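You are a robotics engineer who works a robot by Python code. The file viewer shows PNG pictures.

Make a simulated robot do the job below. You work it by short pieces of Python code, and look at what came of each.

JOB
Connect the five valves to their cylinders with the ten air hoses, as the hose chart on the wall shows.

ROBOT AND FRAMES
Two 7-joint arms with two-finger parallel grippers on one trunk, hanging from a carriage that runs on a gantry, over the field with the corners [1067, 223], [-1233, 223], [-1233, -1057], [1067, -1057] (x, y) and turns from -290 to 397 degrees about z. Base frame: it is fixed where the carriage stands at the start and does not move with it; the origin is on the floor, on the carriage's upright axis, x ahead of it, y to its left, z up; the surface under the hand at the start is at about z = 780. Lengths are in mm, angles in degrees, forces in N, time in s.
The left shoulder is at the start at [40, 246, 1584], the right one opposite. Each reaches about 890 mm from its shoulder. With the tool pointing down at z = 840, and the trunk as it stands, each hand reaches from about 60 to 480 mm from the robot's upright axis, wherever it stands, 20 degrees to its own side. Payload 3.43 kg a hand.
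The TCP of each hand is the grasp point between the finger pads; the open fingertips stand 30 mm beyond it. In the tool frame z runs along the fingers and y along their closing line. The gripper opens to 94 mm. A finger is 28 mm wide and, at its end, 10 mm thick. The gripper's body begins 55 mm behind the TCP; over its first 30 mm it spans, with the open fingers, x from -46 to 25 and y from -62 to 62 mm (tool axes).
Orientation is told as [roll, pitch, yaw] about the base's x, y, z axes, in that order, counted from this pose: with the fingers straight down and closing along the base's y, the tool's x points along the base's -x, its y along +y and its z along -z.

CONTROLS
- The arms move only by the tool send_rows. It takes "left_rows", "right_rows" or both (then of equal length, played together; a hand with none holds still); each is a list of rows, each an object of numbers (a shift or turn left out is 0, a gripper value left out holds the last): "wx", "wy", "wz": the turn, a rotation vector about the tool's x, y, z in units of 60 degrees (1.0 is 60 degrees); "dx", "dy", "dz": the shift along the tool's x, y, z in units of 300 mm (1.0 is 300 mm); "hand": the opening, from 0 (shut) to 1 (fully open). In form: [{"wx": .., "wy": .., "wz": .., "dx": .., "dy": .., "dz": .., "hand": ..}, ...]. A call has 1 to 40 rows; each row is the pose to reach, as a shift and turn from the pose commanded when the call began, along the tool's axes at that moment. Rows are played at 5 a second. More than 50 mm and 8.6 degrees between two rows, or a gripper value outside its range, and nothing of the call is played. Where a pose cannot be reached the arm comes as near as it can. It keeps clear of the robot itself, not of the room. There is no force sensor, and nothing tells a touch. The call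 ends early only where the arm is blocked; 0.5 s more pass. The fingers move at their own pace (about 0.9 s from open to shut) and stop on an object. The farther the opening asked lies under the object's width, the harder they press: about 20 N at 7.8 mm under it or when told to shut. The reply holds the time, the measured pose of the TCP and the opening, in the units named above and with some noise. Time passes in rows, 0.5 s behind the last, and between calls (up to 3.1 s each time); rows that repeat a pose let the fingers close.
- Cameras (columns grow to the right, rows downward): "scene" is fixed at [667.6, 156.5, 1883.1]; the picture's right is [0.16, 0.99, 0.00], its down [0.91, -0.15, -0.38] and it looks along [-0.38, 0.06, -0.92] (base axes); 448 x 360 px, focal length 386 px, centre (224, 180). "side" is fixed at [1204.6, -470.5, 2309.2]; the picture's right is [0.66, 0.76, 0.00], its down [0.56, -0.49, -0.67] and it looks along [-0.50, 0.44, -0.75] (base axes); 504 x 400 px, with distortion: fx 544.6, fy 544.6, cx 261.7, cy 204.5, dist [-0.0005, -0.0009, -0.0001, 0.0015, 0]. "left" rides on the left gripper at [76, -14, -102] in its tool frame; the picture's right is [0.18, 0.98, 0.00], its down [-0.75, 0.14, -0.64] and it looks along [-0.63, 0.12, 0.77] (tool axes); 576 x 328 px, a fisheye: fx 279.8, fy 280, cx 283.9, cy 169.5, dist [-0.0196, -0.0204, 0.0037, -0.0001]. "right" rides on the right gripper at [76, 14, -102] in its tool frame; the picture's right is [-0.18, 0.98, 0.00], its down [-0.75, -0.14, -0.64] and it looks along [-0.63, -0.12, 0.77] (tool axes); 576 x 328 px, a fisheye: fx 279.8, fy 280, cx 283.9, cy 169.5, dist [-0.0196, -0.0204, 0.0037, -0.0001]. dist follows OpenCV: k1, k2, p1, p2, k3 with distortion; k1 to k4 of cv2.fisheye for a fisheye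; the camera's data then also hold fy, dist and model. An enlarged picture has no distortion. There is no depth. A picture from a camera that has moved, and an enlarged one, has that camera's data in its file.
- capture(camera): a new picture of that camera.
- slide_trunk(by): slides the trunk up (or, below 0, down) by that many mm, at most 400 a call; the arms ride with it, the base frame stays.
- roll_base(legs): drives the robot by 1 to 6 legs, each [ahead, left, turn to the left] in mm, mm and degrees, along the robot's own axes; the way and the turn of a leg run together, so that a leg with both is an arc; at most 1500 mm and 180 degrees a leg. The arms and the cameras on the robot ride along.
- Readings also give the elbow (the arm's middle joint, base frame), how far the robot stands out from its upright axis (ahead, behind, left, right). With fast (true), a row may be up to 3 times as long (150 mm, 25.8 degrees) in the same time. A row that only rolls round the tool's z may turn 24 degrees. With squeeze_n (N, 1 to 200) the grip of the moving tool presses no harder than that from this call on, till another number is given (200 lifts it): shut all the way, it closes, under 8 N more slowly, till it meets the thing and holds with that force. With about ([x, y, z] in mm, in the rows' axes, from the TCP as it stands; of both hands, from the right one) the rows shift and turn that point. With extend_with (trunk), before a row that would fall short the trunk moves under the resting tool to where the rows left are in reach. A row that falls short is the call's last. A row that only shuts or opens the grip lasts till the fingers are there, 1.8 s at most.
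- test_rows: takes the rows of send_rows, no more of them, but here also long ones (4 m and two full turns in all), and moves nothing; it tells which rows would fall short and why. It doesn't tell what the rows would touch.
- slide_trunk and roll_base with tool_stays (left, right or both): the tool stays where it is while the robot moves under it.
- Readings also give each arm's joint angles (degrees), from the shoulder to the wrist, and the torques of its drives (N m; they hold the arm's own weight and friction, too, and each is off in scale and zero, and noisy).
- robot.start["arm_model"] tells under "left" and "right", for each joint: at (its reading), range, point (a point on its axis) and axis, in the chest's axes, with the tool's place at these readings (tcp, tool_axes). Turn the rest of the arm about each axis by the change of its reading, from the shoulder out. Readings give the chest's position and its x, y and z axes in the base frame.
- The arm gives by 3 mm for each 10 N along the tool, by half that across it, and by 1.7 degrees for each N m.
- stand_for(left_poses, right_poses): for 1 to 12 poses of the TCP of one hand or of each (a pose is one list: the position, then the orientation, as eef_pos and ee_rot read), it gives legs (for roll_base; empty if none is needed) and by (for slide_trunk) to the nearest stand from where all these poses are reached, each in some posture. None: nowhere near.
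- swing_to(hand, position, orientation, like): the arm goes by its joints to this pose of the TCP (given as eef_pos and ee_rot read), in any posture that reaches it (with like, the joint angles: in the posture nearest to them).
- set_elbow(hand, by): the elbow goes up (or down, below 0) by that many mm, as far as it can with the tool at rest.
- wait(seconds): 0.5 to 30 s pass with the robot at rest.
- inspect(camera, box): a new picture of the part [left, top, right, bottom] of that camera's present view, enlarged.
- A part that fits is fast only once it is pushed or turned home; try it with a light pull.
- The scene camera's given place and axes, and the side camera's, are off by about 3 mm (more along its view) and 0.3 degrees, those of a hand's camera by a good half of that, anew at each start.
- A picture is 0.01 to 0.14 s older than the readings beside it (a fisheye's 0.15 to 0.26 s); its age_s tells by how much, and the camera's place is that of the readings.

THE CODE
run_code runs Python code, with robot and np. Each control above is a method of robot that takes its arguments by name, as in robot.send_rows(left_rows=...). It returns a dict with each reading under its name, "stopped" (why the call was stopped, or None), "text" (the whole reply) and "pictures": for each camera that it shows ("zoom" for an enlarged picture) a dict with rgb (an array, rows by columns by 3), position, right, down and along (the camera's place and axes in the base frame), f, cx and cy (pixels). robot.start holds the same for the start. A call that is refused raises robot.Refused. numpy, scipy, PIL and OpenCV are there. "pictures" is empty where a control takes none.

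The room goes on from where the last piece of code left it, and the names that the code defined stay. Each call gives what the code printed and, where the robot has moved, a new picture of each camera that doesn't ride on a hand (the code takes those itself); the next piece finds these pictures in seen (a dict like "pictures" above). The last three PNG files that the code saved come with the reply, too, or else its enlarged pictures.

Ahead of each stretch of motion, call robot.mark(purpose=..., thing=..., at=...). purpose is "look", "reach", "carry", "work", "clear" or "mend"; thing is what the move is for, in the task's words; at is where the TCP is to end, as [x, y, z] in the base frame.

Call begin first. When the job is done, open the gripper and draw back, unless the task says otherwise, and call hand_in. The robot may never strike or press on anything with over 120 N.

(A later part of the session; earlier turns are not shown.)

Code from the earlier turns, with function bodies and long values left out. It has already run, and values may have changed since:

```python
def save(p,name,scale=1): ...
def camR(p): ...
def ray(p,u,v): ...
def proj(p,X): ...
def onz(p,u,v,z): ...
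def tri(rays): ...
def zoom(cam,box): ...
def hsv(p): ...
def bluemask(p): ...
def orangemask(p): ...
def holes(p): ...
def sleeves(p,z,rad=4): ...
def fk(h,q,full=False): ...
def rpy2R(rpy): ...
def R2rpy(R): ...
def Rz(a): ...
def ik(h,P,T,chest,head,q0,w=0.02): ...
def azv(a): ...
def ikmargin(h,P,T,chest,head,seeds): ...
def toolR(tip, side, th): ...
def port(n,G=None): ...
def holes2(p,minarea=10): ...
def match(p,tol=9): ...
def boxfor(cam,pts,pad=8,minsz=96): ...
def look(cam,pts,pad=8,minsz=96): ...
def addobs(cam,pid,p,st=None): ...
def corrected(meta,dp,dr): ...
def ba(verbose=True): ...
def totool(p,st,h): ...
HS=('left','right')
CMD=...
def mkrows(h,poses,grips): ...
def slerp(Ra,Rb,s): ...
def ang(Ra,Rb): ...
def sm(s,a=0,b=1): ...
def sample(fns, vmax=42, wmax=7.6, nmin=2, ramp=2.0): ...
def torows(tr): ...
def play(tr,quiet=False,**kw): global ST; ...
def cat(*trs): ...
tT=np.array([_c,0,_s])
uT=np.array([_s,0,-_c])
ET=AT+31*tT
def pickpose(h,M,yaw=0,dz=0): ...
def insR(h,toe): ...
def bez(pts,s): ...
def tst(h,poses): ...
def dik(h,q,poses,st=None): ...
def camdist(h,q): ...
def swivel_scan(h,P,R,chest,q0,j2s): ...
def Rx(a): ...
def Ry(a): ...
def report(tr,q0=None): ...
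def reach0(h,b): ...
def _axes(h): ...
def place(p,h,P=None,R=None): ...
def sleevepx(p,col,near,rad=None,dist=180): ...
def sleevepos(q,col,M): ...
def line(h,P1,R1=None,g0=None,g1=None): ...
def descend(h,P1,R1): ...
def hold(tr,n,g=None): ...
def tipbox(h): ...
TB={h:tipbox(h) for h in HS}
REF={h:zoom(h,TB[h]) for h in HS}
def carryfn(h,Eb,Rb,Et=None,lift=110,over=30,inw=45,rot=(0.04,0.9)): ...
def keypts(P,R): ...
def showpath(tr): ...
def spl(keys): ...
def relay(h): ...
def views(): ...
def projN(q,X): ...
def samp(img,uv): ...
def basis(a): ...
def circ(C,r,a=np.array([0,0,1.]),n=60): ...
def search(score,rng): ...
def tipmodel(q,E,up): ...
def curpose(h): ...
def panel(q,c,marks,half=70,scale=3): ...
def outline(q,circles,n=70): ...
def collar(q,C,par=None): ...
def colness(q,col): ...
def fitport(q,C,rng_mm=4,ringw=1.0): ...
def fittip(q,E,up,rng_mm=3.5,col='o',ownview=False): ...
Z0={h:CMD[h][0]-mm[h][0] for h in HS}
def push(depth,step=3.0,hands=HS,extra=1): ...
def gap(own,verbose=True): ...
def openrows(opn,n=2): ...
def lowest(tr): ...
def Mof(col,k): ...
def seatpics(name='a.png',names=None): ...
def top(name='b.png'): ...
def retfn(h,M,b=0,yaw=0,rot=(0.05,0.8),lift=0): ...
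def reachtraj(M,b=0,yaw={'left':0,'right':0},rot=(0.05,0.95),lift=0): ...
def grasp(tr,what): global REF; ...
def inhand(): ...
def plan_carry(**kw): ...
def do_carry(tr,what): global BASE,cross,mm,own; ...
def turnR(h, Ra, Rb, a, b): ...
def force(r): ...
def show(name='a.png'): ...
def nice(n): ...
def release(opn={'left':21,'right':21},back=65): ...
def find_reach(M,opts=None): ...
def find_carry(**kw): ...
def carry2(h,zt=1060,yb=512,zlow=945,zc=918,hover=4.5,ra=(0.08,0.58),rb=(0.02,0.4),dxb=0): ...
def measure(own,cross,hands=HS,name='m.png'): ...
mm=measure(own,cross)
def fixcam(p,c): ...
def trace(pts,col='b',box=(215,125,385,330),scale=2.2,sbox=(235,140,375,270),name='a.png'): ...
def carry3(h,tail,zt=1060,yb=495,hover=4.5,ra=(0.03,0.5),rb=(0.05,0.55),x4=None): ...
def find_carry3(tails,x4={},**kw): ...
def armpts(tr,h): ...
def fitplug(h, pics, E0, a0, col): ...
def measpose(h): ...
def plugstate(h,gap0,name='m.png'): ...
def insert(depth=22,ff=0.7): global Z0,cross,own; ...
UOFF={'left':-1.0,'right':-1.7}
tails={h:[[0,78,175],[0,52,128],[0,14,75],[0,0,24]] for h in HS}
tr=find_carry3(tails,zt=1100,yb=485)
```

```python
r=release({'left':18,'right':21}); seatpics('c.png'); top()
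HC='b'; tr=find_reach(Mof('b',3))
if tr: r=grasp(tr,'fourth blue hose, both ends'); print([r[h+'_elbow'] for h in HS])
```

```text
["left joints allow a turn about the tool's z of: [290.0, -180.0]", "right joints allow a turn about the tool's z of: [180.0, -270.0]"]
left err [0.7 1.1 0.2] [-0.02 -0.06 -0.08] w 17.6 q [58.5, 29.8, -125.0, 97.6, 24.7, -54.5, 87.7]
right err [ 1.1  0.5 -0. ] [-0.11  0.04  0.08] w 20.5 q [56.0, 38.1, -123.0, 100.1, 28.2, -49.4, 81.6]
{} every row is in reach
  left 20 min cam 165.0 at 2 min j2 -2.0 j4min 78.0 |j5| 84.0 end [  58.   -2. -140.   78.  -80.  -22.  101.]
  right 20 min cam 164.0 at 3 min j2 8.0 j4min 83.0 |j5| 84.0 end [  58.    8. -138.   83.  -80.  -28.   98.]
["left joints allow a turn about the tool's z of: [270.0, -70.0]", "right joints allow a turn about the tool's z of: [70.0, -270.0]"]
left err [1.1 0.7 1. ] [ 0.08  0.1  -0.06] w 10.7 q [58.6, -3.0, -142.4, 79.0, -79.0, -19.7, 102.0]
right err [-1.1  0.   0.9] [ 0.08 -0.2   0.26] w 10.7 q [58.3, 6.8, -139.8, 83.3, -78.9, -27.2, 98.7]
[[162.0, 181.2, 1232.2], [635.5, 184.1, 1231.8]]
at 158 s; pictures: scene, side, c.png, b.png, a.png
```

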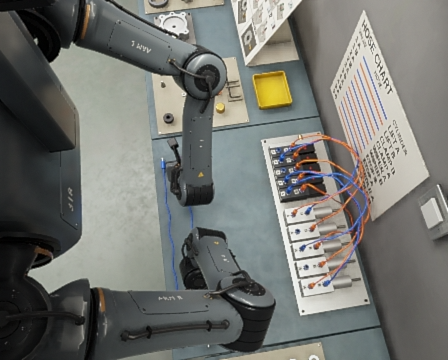

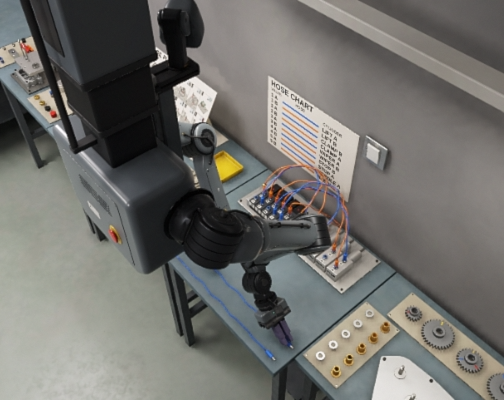

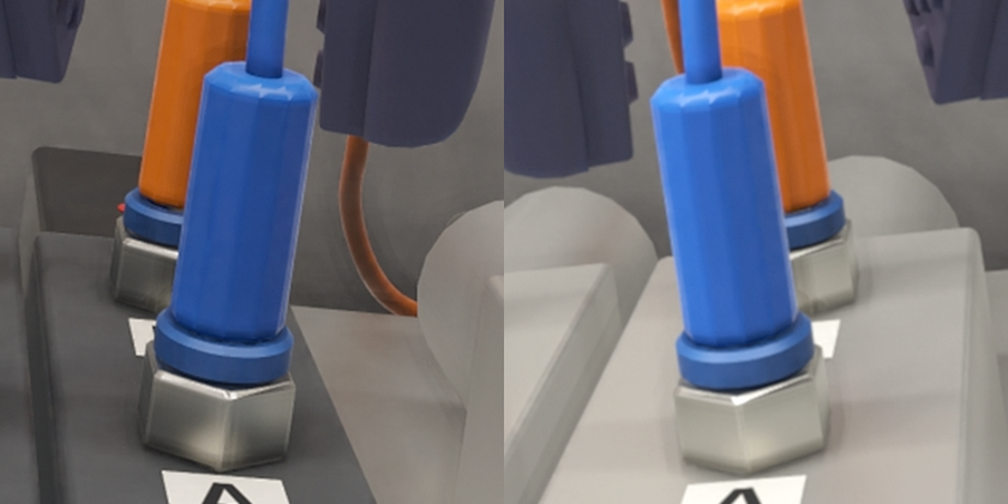

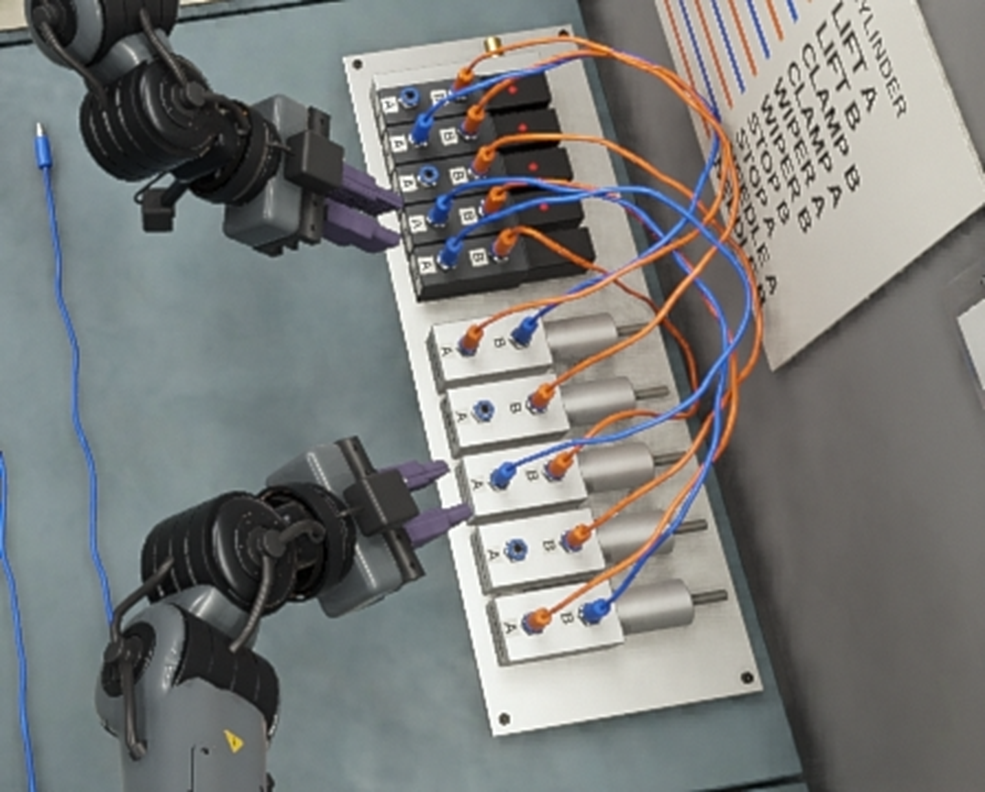

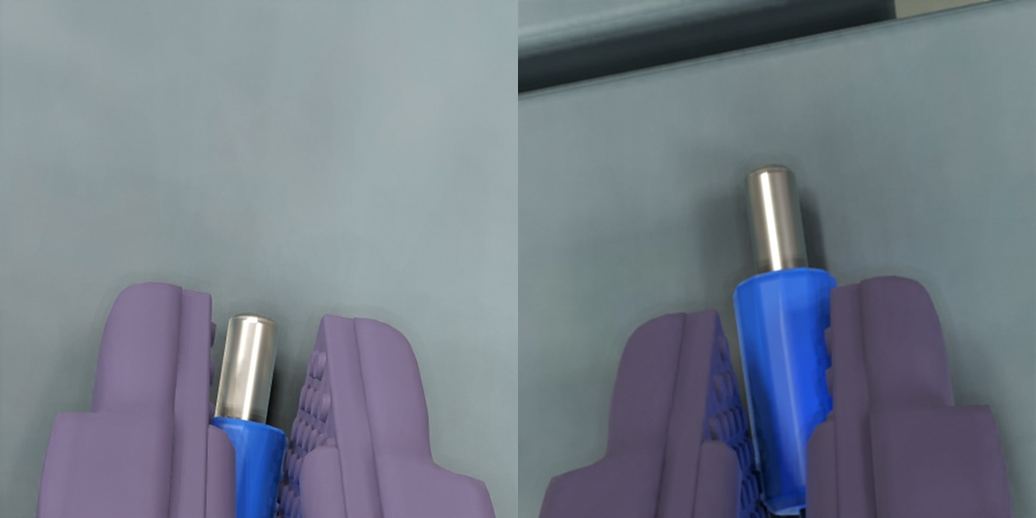

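```python
sh={}
for h,t0 in (('left',-9.5),('right',9.5)):
    q=place(REF[h],h); E=ET+UOFF[h]*uT+t0*tT; u,s,_=fittip(q,E,-tT,col='b',ownview=True); o,d=ray(q,*u); X=o+d*((E-o)@uT)/(d@uT)
    sh[h]=(X-ET)@tT-{'left':-0.7,'right':0.3}[h]; print(h,sh[h],s)
P1={h:CMD[h][0]+CMD[h][1]@tT*sh[h] for h in HS}; print(P1)
robot.mark(purpose='mend',thing='grip the fourth blue hose anew on its sleeves',at=[float(v) for v in P1['left']])
tr={h:[(CMD[h][0],CMD[h][1],19),((CMD[h][0]+P1[h])/2+[0,0,1.2],CMD[h][1],19),(P1[h]+[0,0,.5],CMD[h][1],19),(P1[h],CMD[h][1],19),(P1[h],CMD[h][1],0)] for h in HS}
r=play(tr)
REF={h:zoom(h,TB[h]) for h in HS}; save(np.hstack([REF[h]['rgb'] for h in HS]),'a.png',0.9)
inhand()
for h in HS:
    M=np.array(Mof('b',4)[h]); q=place(look(h,[M],minsz=96),h,*curpose(h)); print(h,'last hose',sleevepos(q,'b',M),M)
save(np.hstack([REF[h]['rgb'] for h in HS]),'a.png',0.9)
```

```text
left -8.150525597176426 0.9810966182710126
right 9.120444050736733 0.7898128191459132
{'left': array([164.81, 109.2 , 811.58]), 'right': array([646.66, 109.2 , 812.28])}
["left joints allow a turn about the tool's z of: [270.0, -70.0]", "right joints allow a turn about the tool's z of: [70.0, -270.0]"]
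left err [ 0.6  1.1 -0.4] [0.  0.  0.2] w 10.6 q [58.3, -4.0, -141.9, 78.0, -79.5, -19.2, 101.9]
right err [0.3 0.7 0.1] [ 0.  -0.1  0. ] w 10.8 q [58.6, 8.1, -140.2, 84.0, -78.3, -27.8, 98.4]
left in hand (t,u,y) [-0.35 -1.    0.1 ] 0.84
right in hand (t,u,y) [-0.55 -1.7  -0.18] 0.87
left last hose (array([142.03,  43.32, 785.1 ]), np.float64(-0.21252979787789947), array([26.15, 11.91])) [143.1  43.2 785.1]
right last hose (array([651.5,  43.2, 785.8]), np.float64(0.05197814958709983), array([26.07, 12.11])) [651.1  43.2 785.8]
at 161 s; pictures: scene, side, a.png
```

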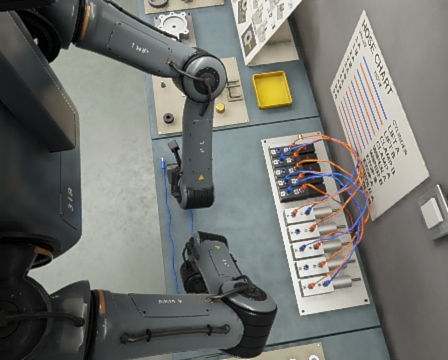

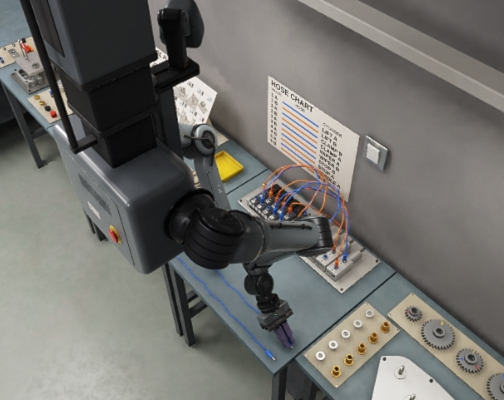

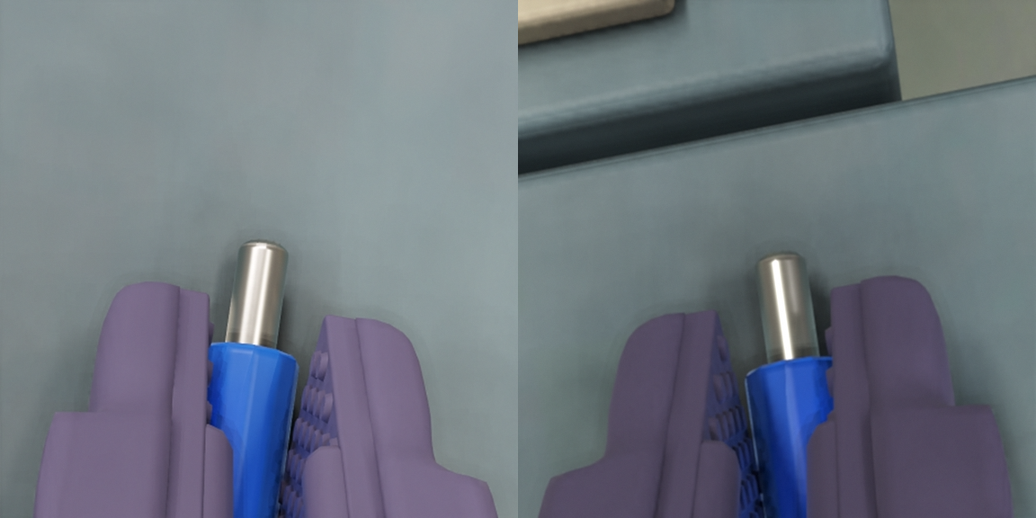

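```python
TG={'left':'3A','right':'WIPERA'}; TOE={'left':17,'right':19}
POFF={'left':np.array([-0.7,0.6,0.7]),'right':np.array([-2.2,0.8,0.2])}
tails={h:[[0,78,165],[0,52,125],[0,14,78],[0,0,26]] for h in HS}
tr=find_carry3(tails,zt=1085,yb=485)
if tr: do_carry(tr,'blue hose to valve 3 A and WIPER A')
```

```text
span [482, 477, 468, 458, 448, 438, 427, 416, 403, 388, 372, 357, 343, 327, 310, 294, 285, 285, 285, 285, 285, 285, 285, 285, 285, 285]
  left 26 min cam 172.0 at 13 min j2 -4.0 j4min 80.0 |j5| 82.0 end [  66.   30. -134.   90.   21.  -43.   99.]
  right 26 min cam 167.0 at 10 min j2 8.0 j4min 86.0 |j5| 82.0 end [  63.   37. -131.   90.   23.  -38.   93.]
every row is in reach
["left joints allow a turn about the tool's z of: [280.0, -180.0]", "right joints allow a turn about the tool's z of: [180.0, -270.0]"]
left err [ 0.   0.  -0.7] [ 0.04  0.12 -0.05] w 10.7 q [59.1, 34.1, -123.8, 89.5, 19.8, -41.2, 90.5]
right err [ 0.2  1.  -1.9] [-0.13 -0.25  0.17] w 10.8 q [55.1, 40.4, -118.0, 90.2, 20.0, -35.2, 83.7]
left tip-port [-0.03  0.08  3.4 ] | tip in tool (t,u,y) [-0.04 -0.18 -0.02] port [-0.79 -0.3   1.49] res [-0.69 -0.76] scores [1.06 1.28 0.73 0.51]
right tip-port [-0.05  0.65  4.59] | tip in tool (t,u,y) [-0.46 -2.23 -0.27] port [-2.24  0.68  0.02] res [1.1  0.84] scores [1.15 1.48 0.8  0.72]
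at 167 s; pictures: scene, side, b.png, m.png
```

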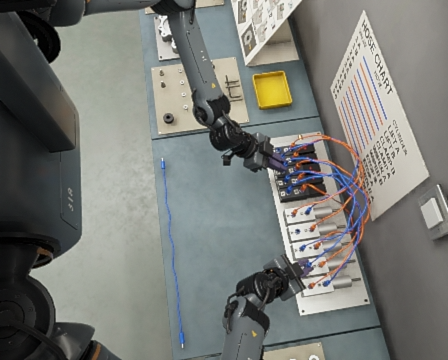

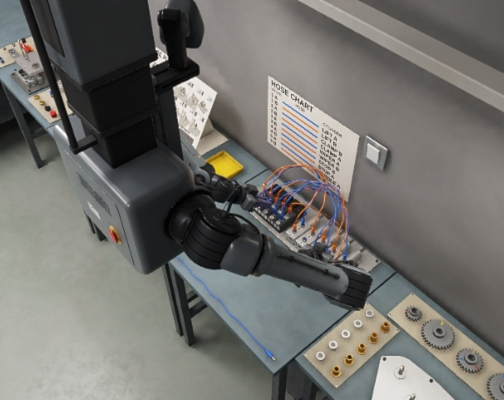

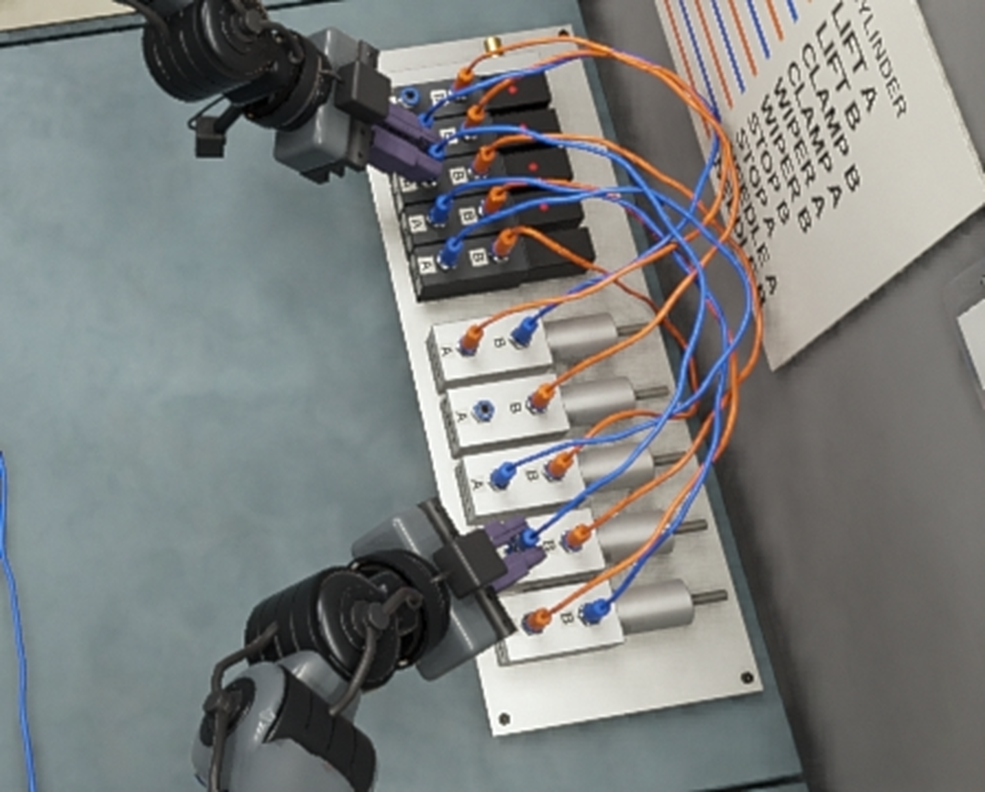

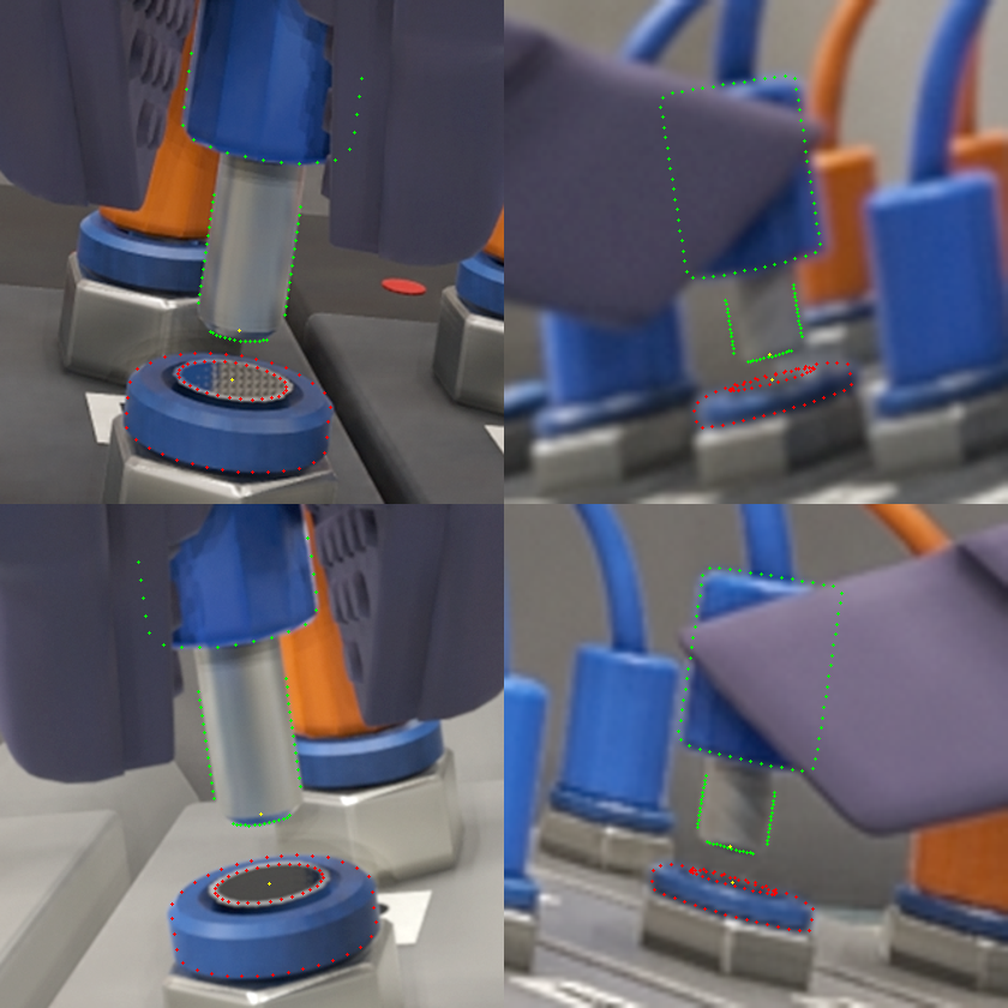

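```python
g=insert(ff=0.5)
```

```text
["left joints allow a turn about the tool's z of: [280.0, -190.0]", "right joints allow a turn about the tool's z of: [190.0, -280.0]"]
left err [1.2 1.  7. ] [ 0.94 -0.35  0.12] w 10.7 q [55.1, 32.8, -122.1, 85.1, 23.1, -39.2, 87.9]
right err [-0.1  0.8  6.8] [ 0.85  0.62 -0.31] w 10.8 q [52.2, 38.4, -118.1, 85.6, 23.6, -33.1, 83.2]
left gap -0.70 slip in grip -0.86 scores 0.24 0.48
right gap -0.61 slip in grip -0.07 scores 0.20 0.40
at 169 s; pictures: scene, side, a.png
```

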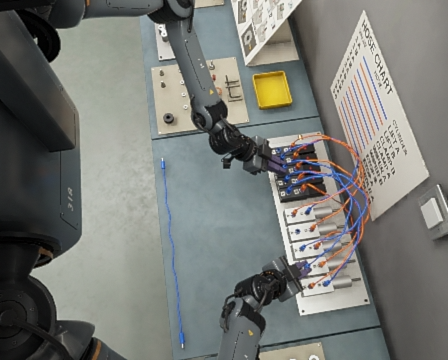

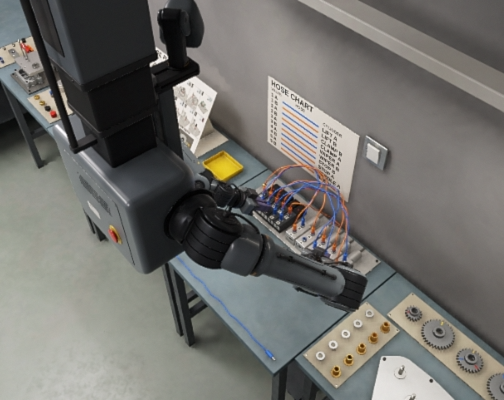

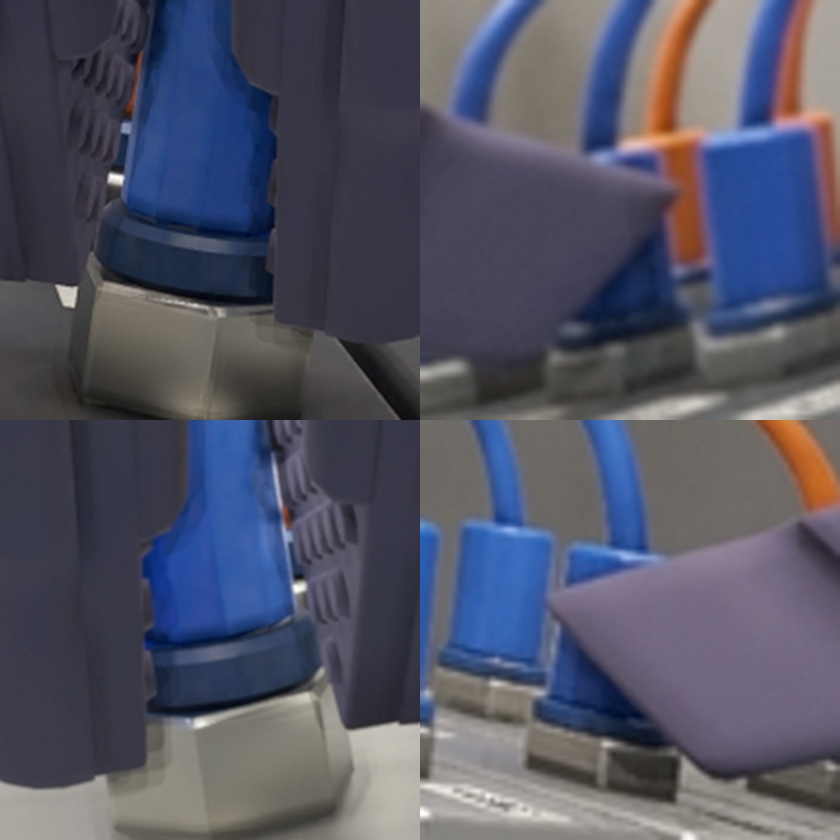

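```python
r=release({'left':18,'right':21}); seatpics('c.png'); top()
HC='b'; M={'left':[142.4,43.3,785.1],'right':[651.3,43.2,785.8]}; tr=find_reach(M)
if tr: r=grasp(tr,'fifth blue hose, both ends'); print([r[h+'_elbow'] for h in HS])
```

```text
["left joints allow a turn about the tool's z of: [270.0, -180.0]", "right joints allow a turn about the tool's z of: [180.0, -260.0]"]
left err [-0.   0.5 -0.3] [-0.06  0.15  0.15] w 17.7 q [57.3, 41.1, -123.7, 100.8, 27.4, -45.2, 80.5]
right err [ 1.  -1.   0.7] [ 0.05  0.15 -0.05] w 20.8 q [54.9, 47.2, -121.1, 101.3, 27.6, -38.5, 76.8]
{} every row is in reach
  left 20 min cam 161.0 at 4 min j2 -5.0 j4min 85.0 |j5| 84.0 end [  55.   -5. -145.   85.  -80.  -22.  113.]
  right 20 min cam 161.0 at 6 min j2 5.0 j4min 90.0 |j5| 84.0 end [  55.    5. -144.   90.  -80.  -29.  110.]
["left joints allow a turn about the tool's z of: [280.0, -60.0]", "right joints allow a turn about the tool's z of: [60.0, -280.0]"]
left err [0.  1.1 0.9] [0.  0.2 0. ] w 10.9 q [55.7, -5.6, -146.1, 85.7, -79.5, -20.9, 113.1]
right err [-0.5  0.8  0.7] [ 0.08 -0.1   0.06] w 10.7 q [55.8, 3.7, -145.1, 90.0, -79.0, -28.0, 110.8]
[[171.6, 170.6, 1218.4], [621.5, 175.0, 1218.5]]
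at 176 s; pictures: scene, side, c.png, b.png, a.png
```

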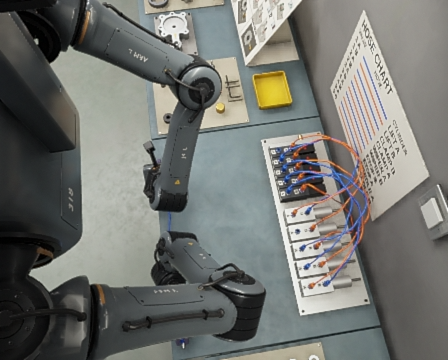

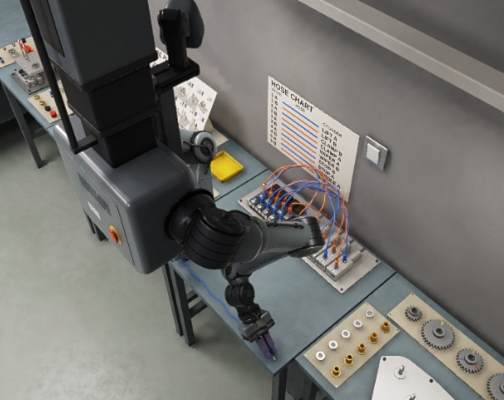

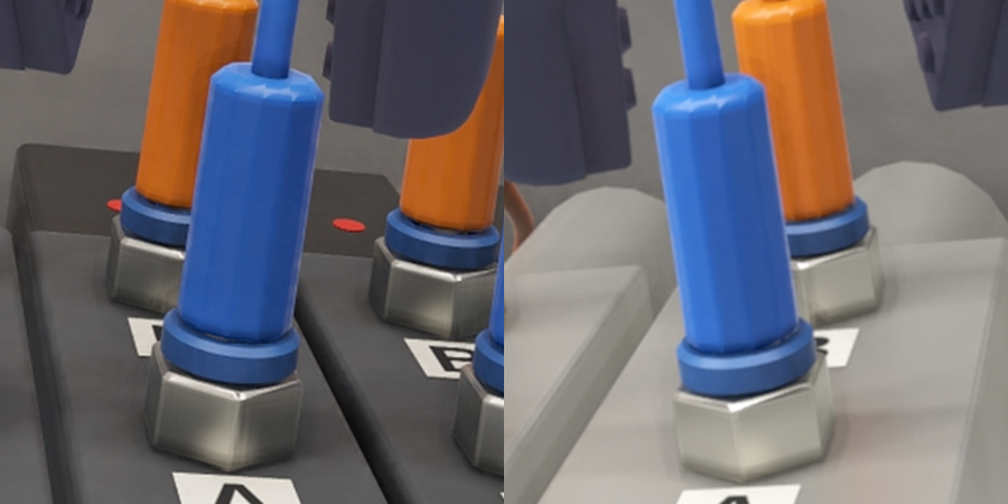

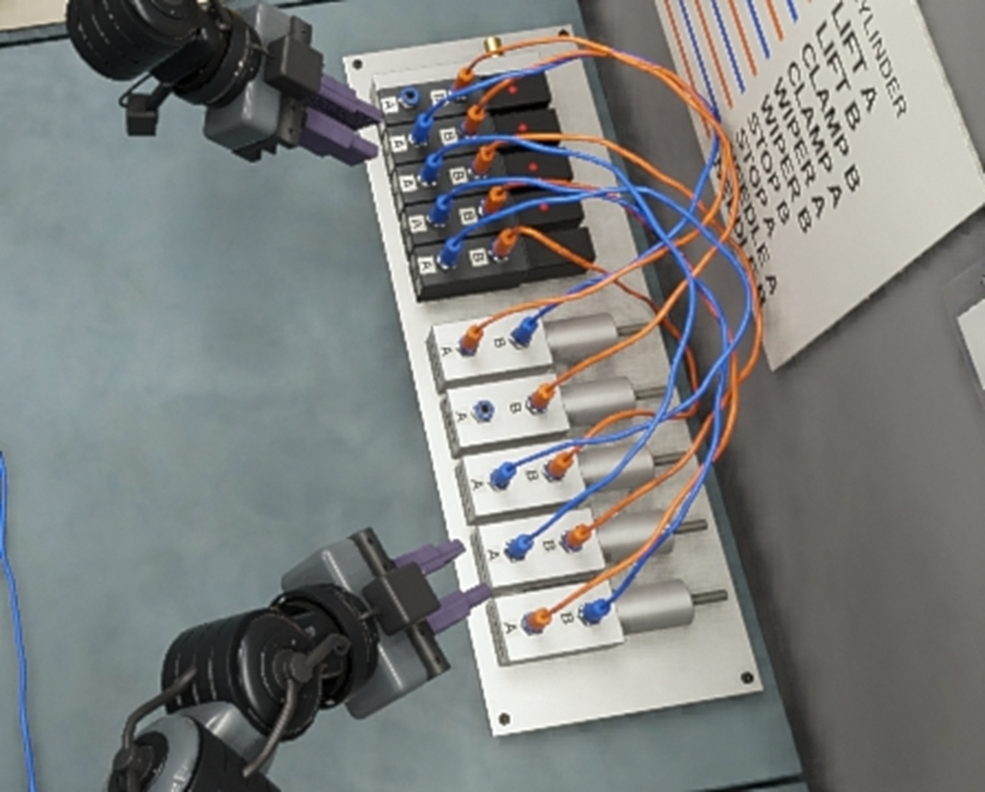

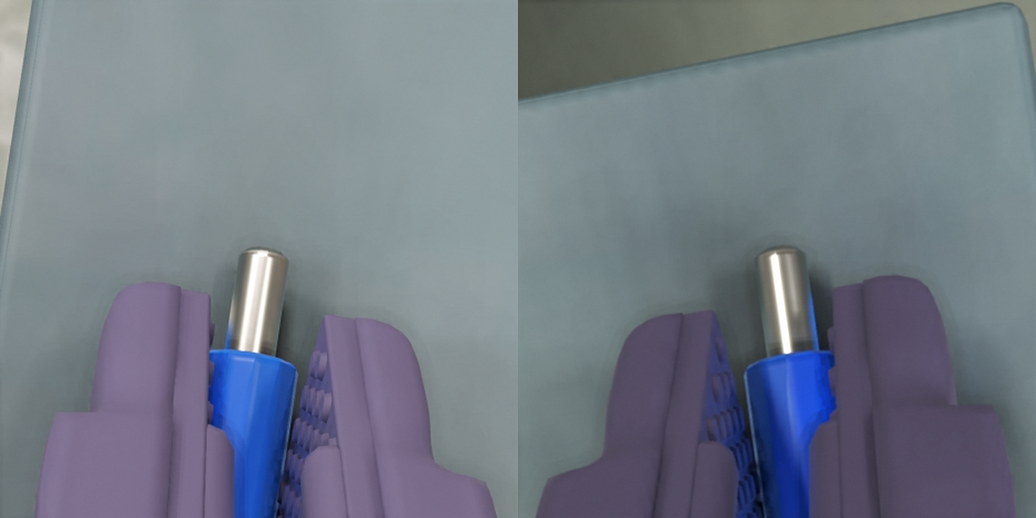

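```python
TG={'left':'1A','right':'LIFTA'}; TOE={'left':20,'right':16}
POFF={'left':np.array([-0.6,0.2,0.9]),'right':np.array([-2.1,0.8,0.3])}
inhand()
tails={'left':[[0,72,175],[-4,48,130],[-6,12,80],[-2,0,26]],'right':[[0,72,175],[0,48,130],[0,12,80],[0,0,26]]}
tr=find_carry3(tails,zt=1095,yb=480)
if tr: do_carry(tr,'blue hose to valve 1 A and LIFT A')
```

```text
left in hand (t,u,y) [-1.21 -1.    0.16] 0.88
right in hand (t,u,y) [ 0.17 -1.7  -0.13] 0.83
span [482, 478, 469, 457, 440, 421, 403, 387, 368, 348, 328, 309, 292, 277, 262, 248, 235, 230, 230, 246, 255, 257, 258, 257, 254, 253, 253]
  left 27 min cam 168.0 at 12 min j2 -5.0 j4min 87.0 |j5| 82.0 end [  68.   37. -140.   90.   26.  -34.   96.]
  right 27 min cam 177.0 at 13 min j2 4.0 j4min 87.0 |j5| 82.0 end [  69.   18. -137.   87.   12.  -51.  114.]
every row is in reach
["left joints allow a turn about the tool's z of: [270.0, -190.0]", "right joints allow a turn about the tool's z of: [180.0, -300.0]"]
left err [ 1.3 -0.   0.1] [ 0.07 -0.09 -0.18] w 10.5 q [56.2, 44.0, -119.6, 89.8, 20.7, -29.9, 83.3]
right err [ 1.5 -0.3 -1.6] [-0.04  0.12  0.15] w 10.7 q [60.6, 24.0, -125.8, 86.3, 15.7, -48.4, 98.9]
left tip-port [ 1.11 -0.21  4.  ] | tip in tool (t,u,y) [-0.13 -2.68  0.29] port [-1.25  2.03  0.32] res [-1.02 -0.97] scores [0.9  1.23 0.75 0.43]
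right tip-port [ 0.23 -1.49  4.36] | tip in tool (t,u,y) [-0.09 -1.04 -0.06] port [-2.22  1.63  0.7 ] res [-1.02 -1.13] scores [1.13 1.42 0.83 0.71]
at 182 s; pictures: scene, side, b.png, m.png
```

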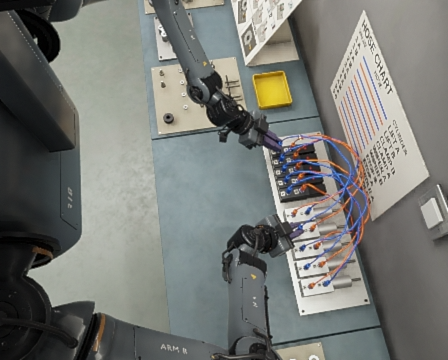

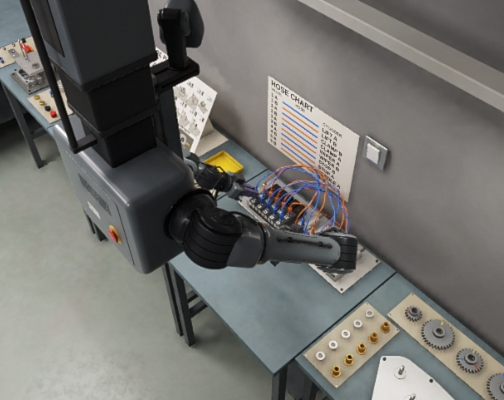

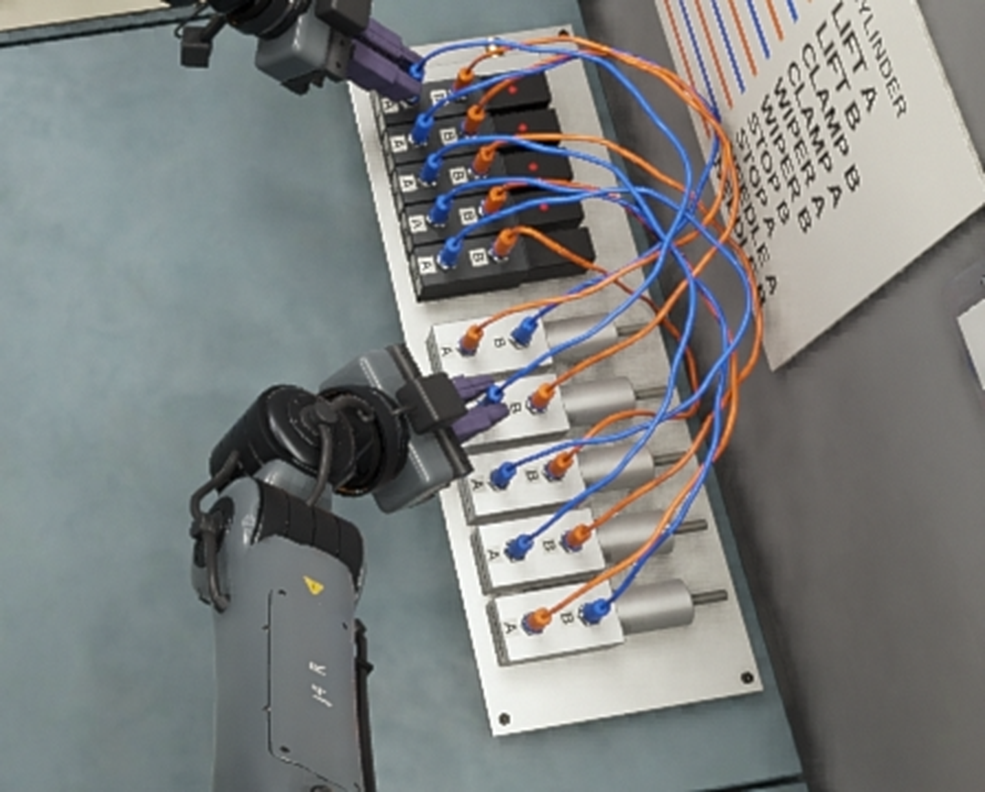

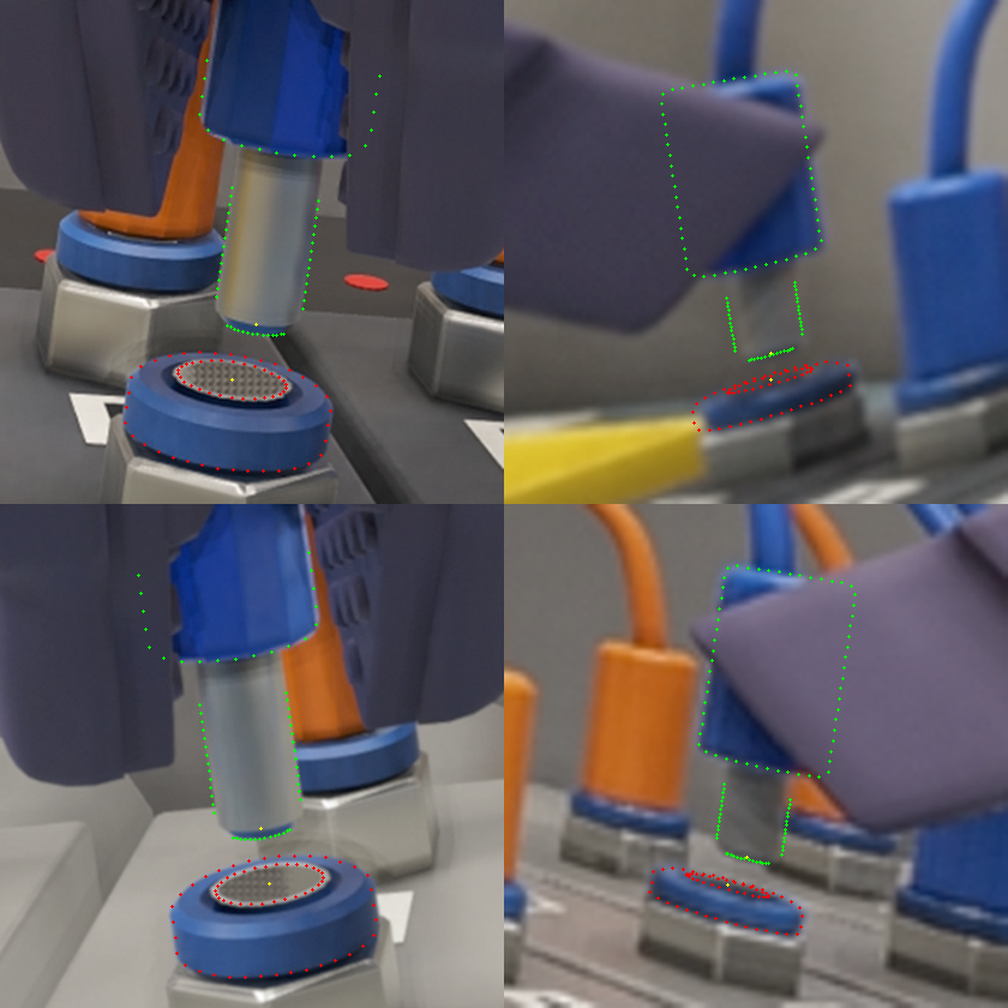

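```python
for h in HS: POFF[h]=mm[h][2]-port(TG[h])
own,cross=views(); mm=measure(own,cross)
```

```text
left tip-port [ 0.88 -1.04  4.31] | tip in tool (t,u,y) [-0.15 -2.69  0.29] port [-1.03  2.87  0.03] res [-1.04 -0.66] scores [0.88 1.13 0.75 0.44]
right tip-port [ 0.23 -1.48  4.36] | tip in tool (t,u,y) [-0.09 -1.04 -0.05] port [-2.23  1.62  0.7 ] res [-1.02 -1.16] scores [1.14 1.4  0.84 0.71]
at 182 s; pictures: m.png
```

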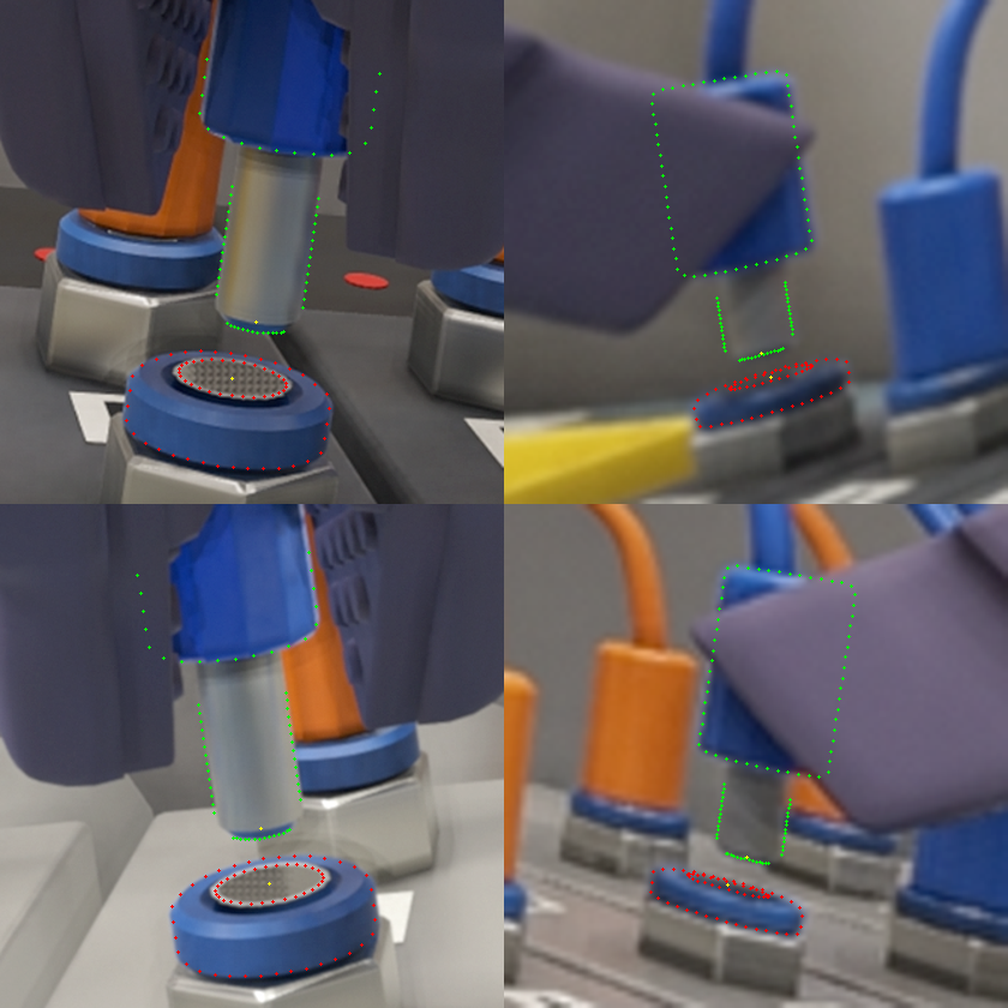

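```python
g=insert(ff=0.7)
```

```text
["left joints allow a turn about the tool's z of: [270.0, -190.0]", "right joints allow a turn about the tool's z of: [180.0, -300.0]"]
left err [0.6 0.8 8.7] [ 0.88 -0.52  0.07] w 10.5 q [53.3, 42.1, -119.3, 85.3, 23.6, -27.7, 82.8]
right err [0.8 1.9 5.7] [ 1.1   0.51 -0.27] w 10.7 q [58.0, 21.9, -126.7, 81.5, 19.3, -47.1, 98.0]
left gap -0.37 slip in grip -0.98 scores 0.27 0.32
right gap -0.64 slip in grip -0.41 scores 0.23 0.41
at 185 s; pictures: scene, side, a.png
```

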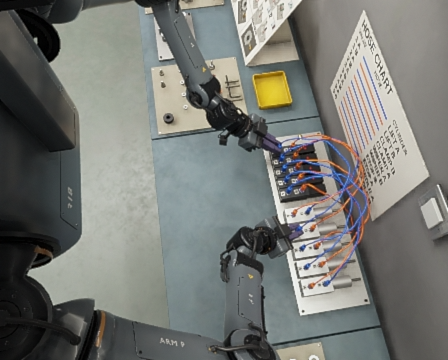

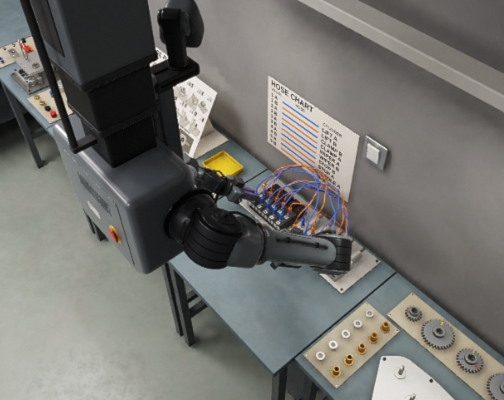

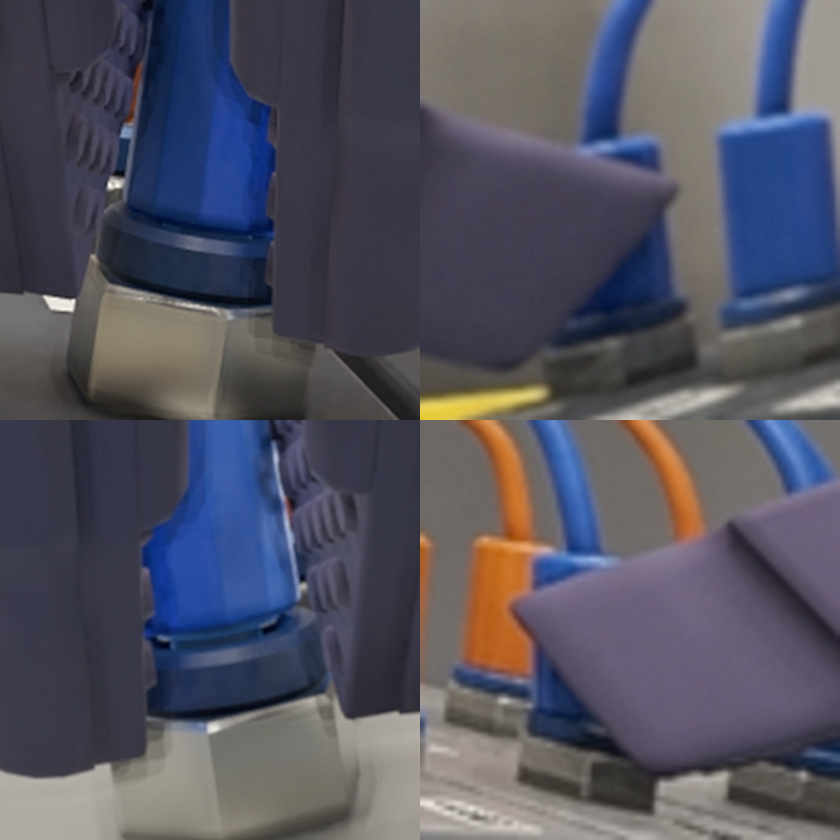

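```python
bk=azv(-90+TOE['right'])
tr={'right':[(Z0['right']-[0,0,d]+bk*b,CMD['right'][1],None) for d,b in ((23.5,1.2),(24.5,1.5),(24.5,1.5))],'left':[(Z0['left']-[0,0,d],CMD['left'][1],None) for d in (19,16,14.5)]}
r=play(tr); own,cross=show()
```

```text
["left joints allow a turn about the tool's z of: [270.0, -190.0]", "right joints allow a turn about the tool's z of: [180.0, -300.0]"]
left err [0.5 0.4 1.6] [ 0.52 -0.32 -0.05] w 10.5 q [53.5, 42.2, -119.0, 85.7, 22.4, -28.0, 83.0]
right err [0.8 2.5 8. ] [1.32 0.83 0.04] w 10.7 q [56.6, 22.5, -125.0, 81.2, 20.5, -46.5, 95.7]
at 185 s; pictures: scene, side, a.png
```

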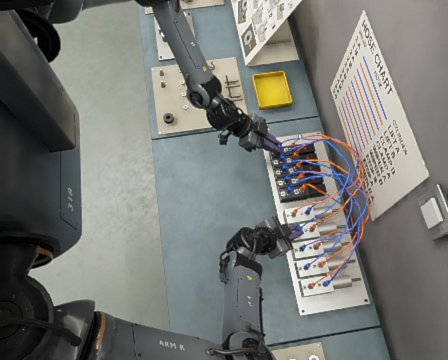

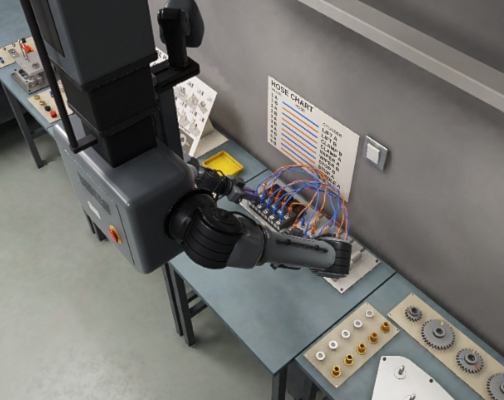

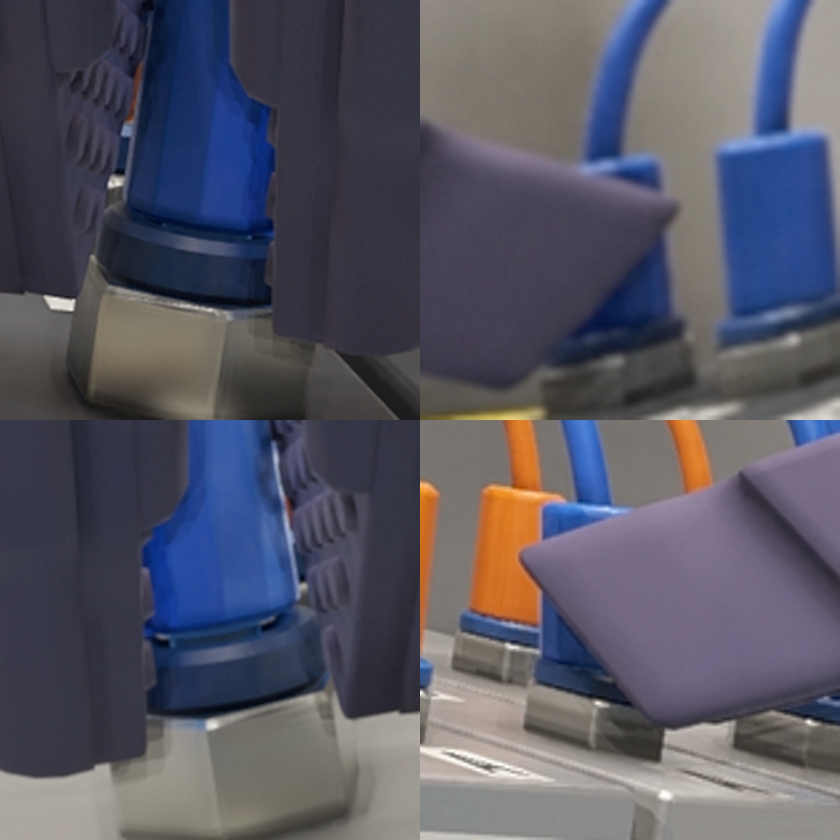

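```python
tr={'right':[(Z0['right']-[0,0,d]+bk*b,CMD['right'][1],None) for d,b in ((21,2.8),(21,4.0),(22.5,4.0),(23,4.0),(23,4.0))]}
r=play(tr); own,cross=show()
```

```text
["right joints allow a turn about the tool's z of: [180.0, -300.0]"]
left err [0.5 0.6 1.7] [ 0.05 -0.15 -0.15] w 10.5 q [53.6, 42.2, -119.0, 85.8, 22.0, -28.0, 83.2]
right err [0.1 4.8 6.5] [ 1.26  0.68 -0.11] w 10.7 q [56.5, 22.6, -124.8, 81.3, 20.3, -46.6, 95.5]
at 186 s; pictures: scene, side, a.png
```

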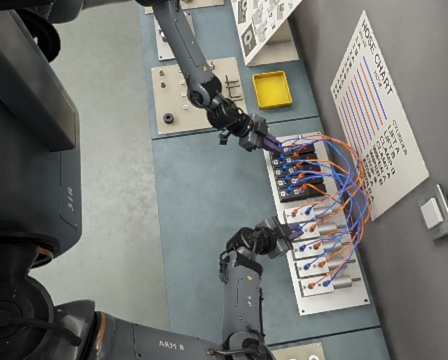

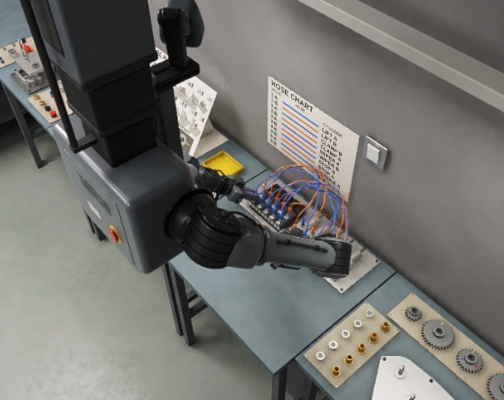

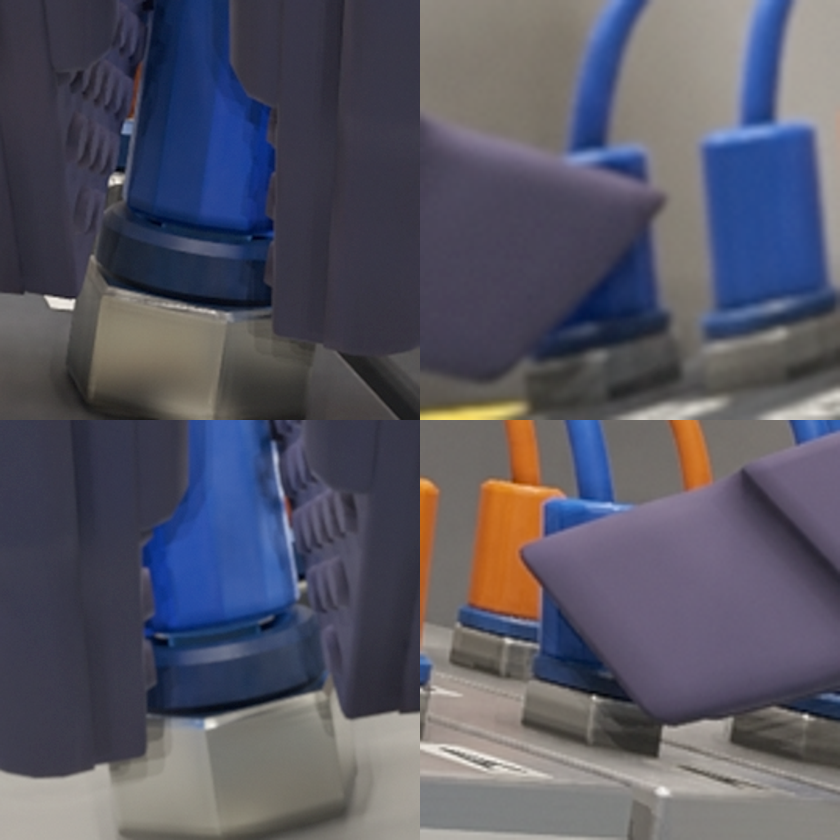

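```python
robot.mark(purpose='mend',thing='let the plug in LIFT A stand upright',at=[float(v) for v in Z0['right']-[0,0,15]])
Rr=CMD['right'][1]; Pn=Z0['right']-[0,0,15]+bk*0.3
r=play({'right':[(Z0['right']-[0,0,18]+bk*2,Rr,None),(Pn,Rr,None),(Pn,Rr,19),(Pn,Rr,19)]}); own,cross=show()
```

```text
["right joints allow a turn about the tool's z of: [180.0, -300.0]"]
left err [0.5 0.5 1.7] [ 0.05 -0.15 -0.15] w 10.5 q [53.7, 42.2, -118.9, 85.7, 21.9, -28.0, 83.2]
right err [-0.1  1.5 -0.5] [ 0.04 -0.12 -0.15] w 18.8 q [56.6, 23.1, -123.3, 81.9, 17.2, -46.6, 96.0]
at 188 s; pictures: scene, side, a.png
```

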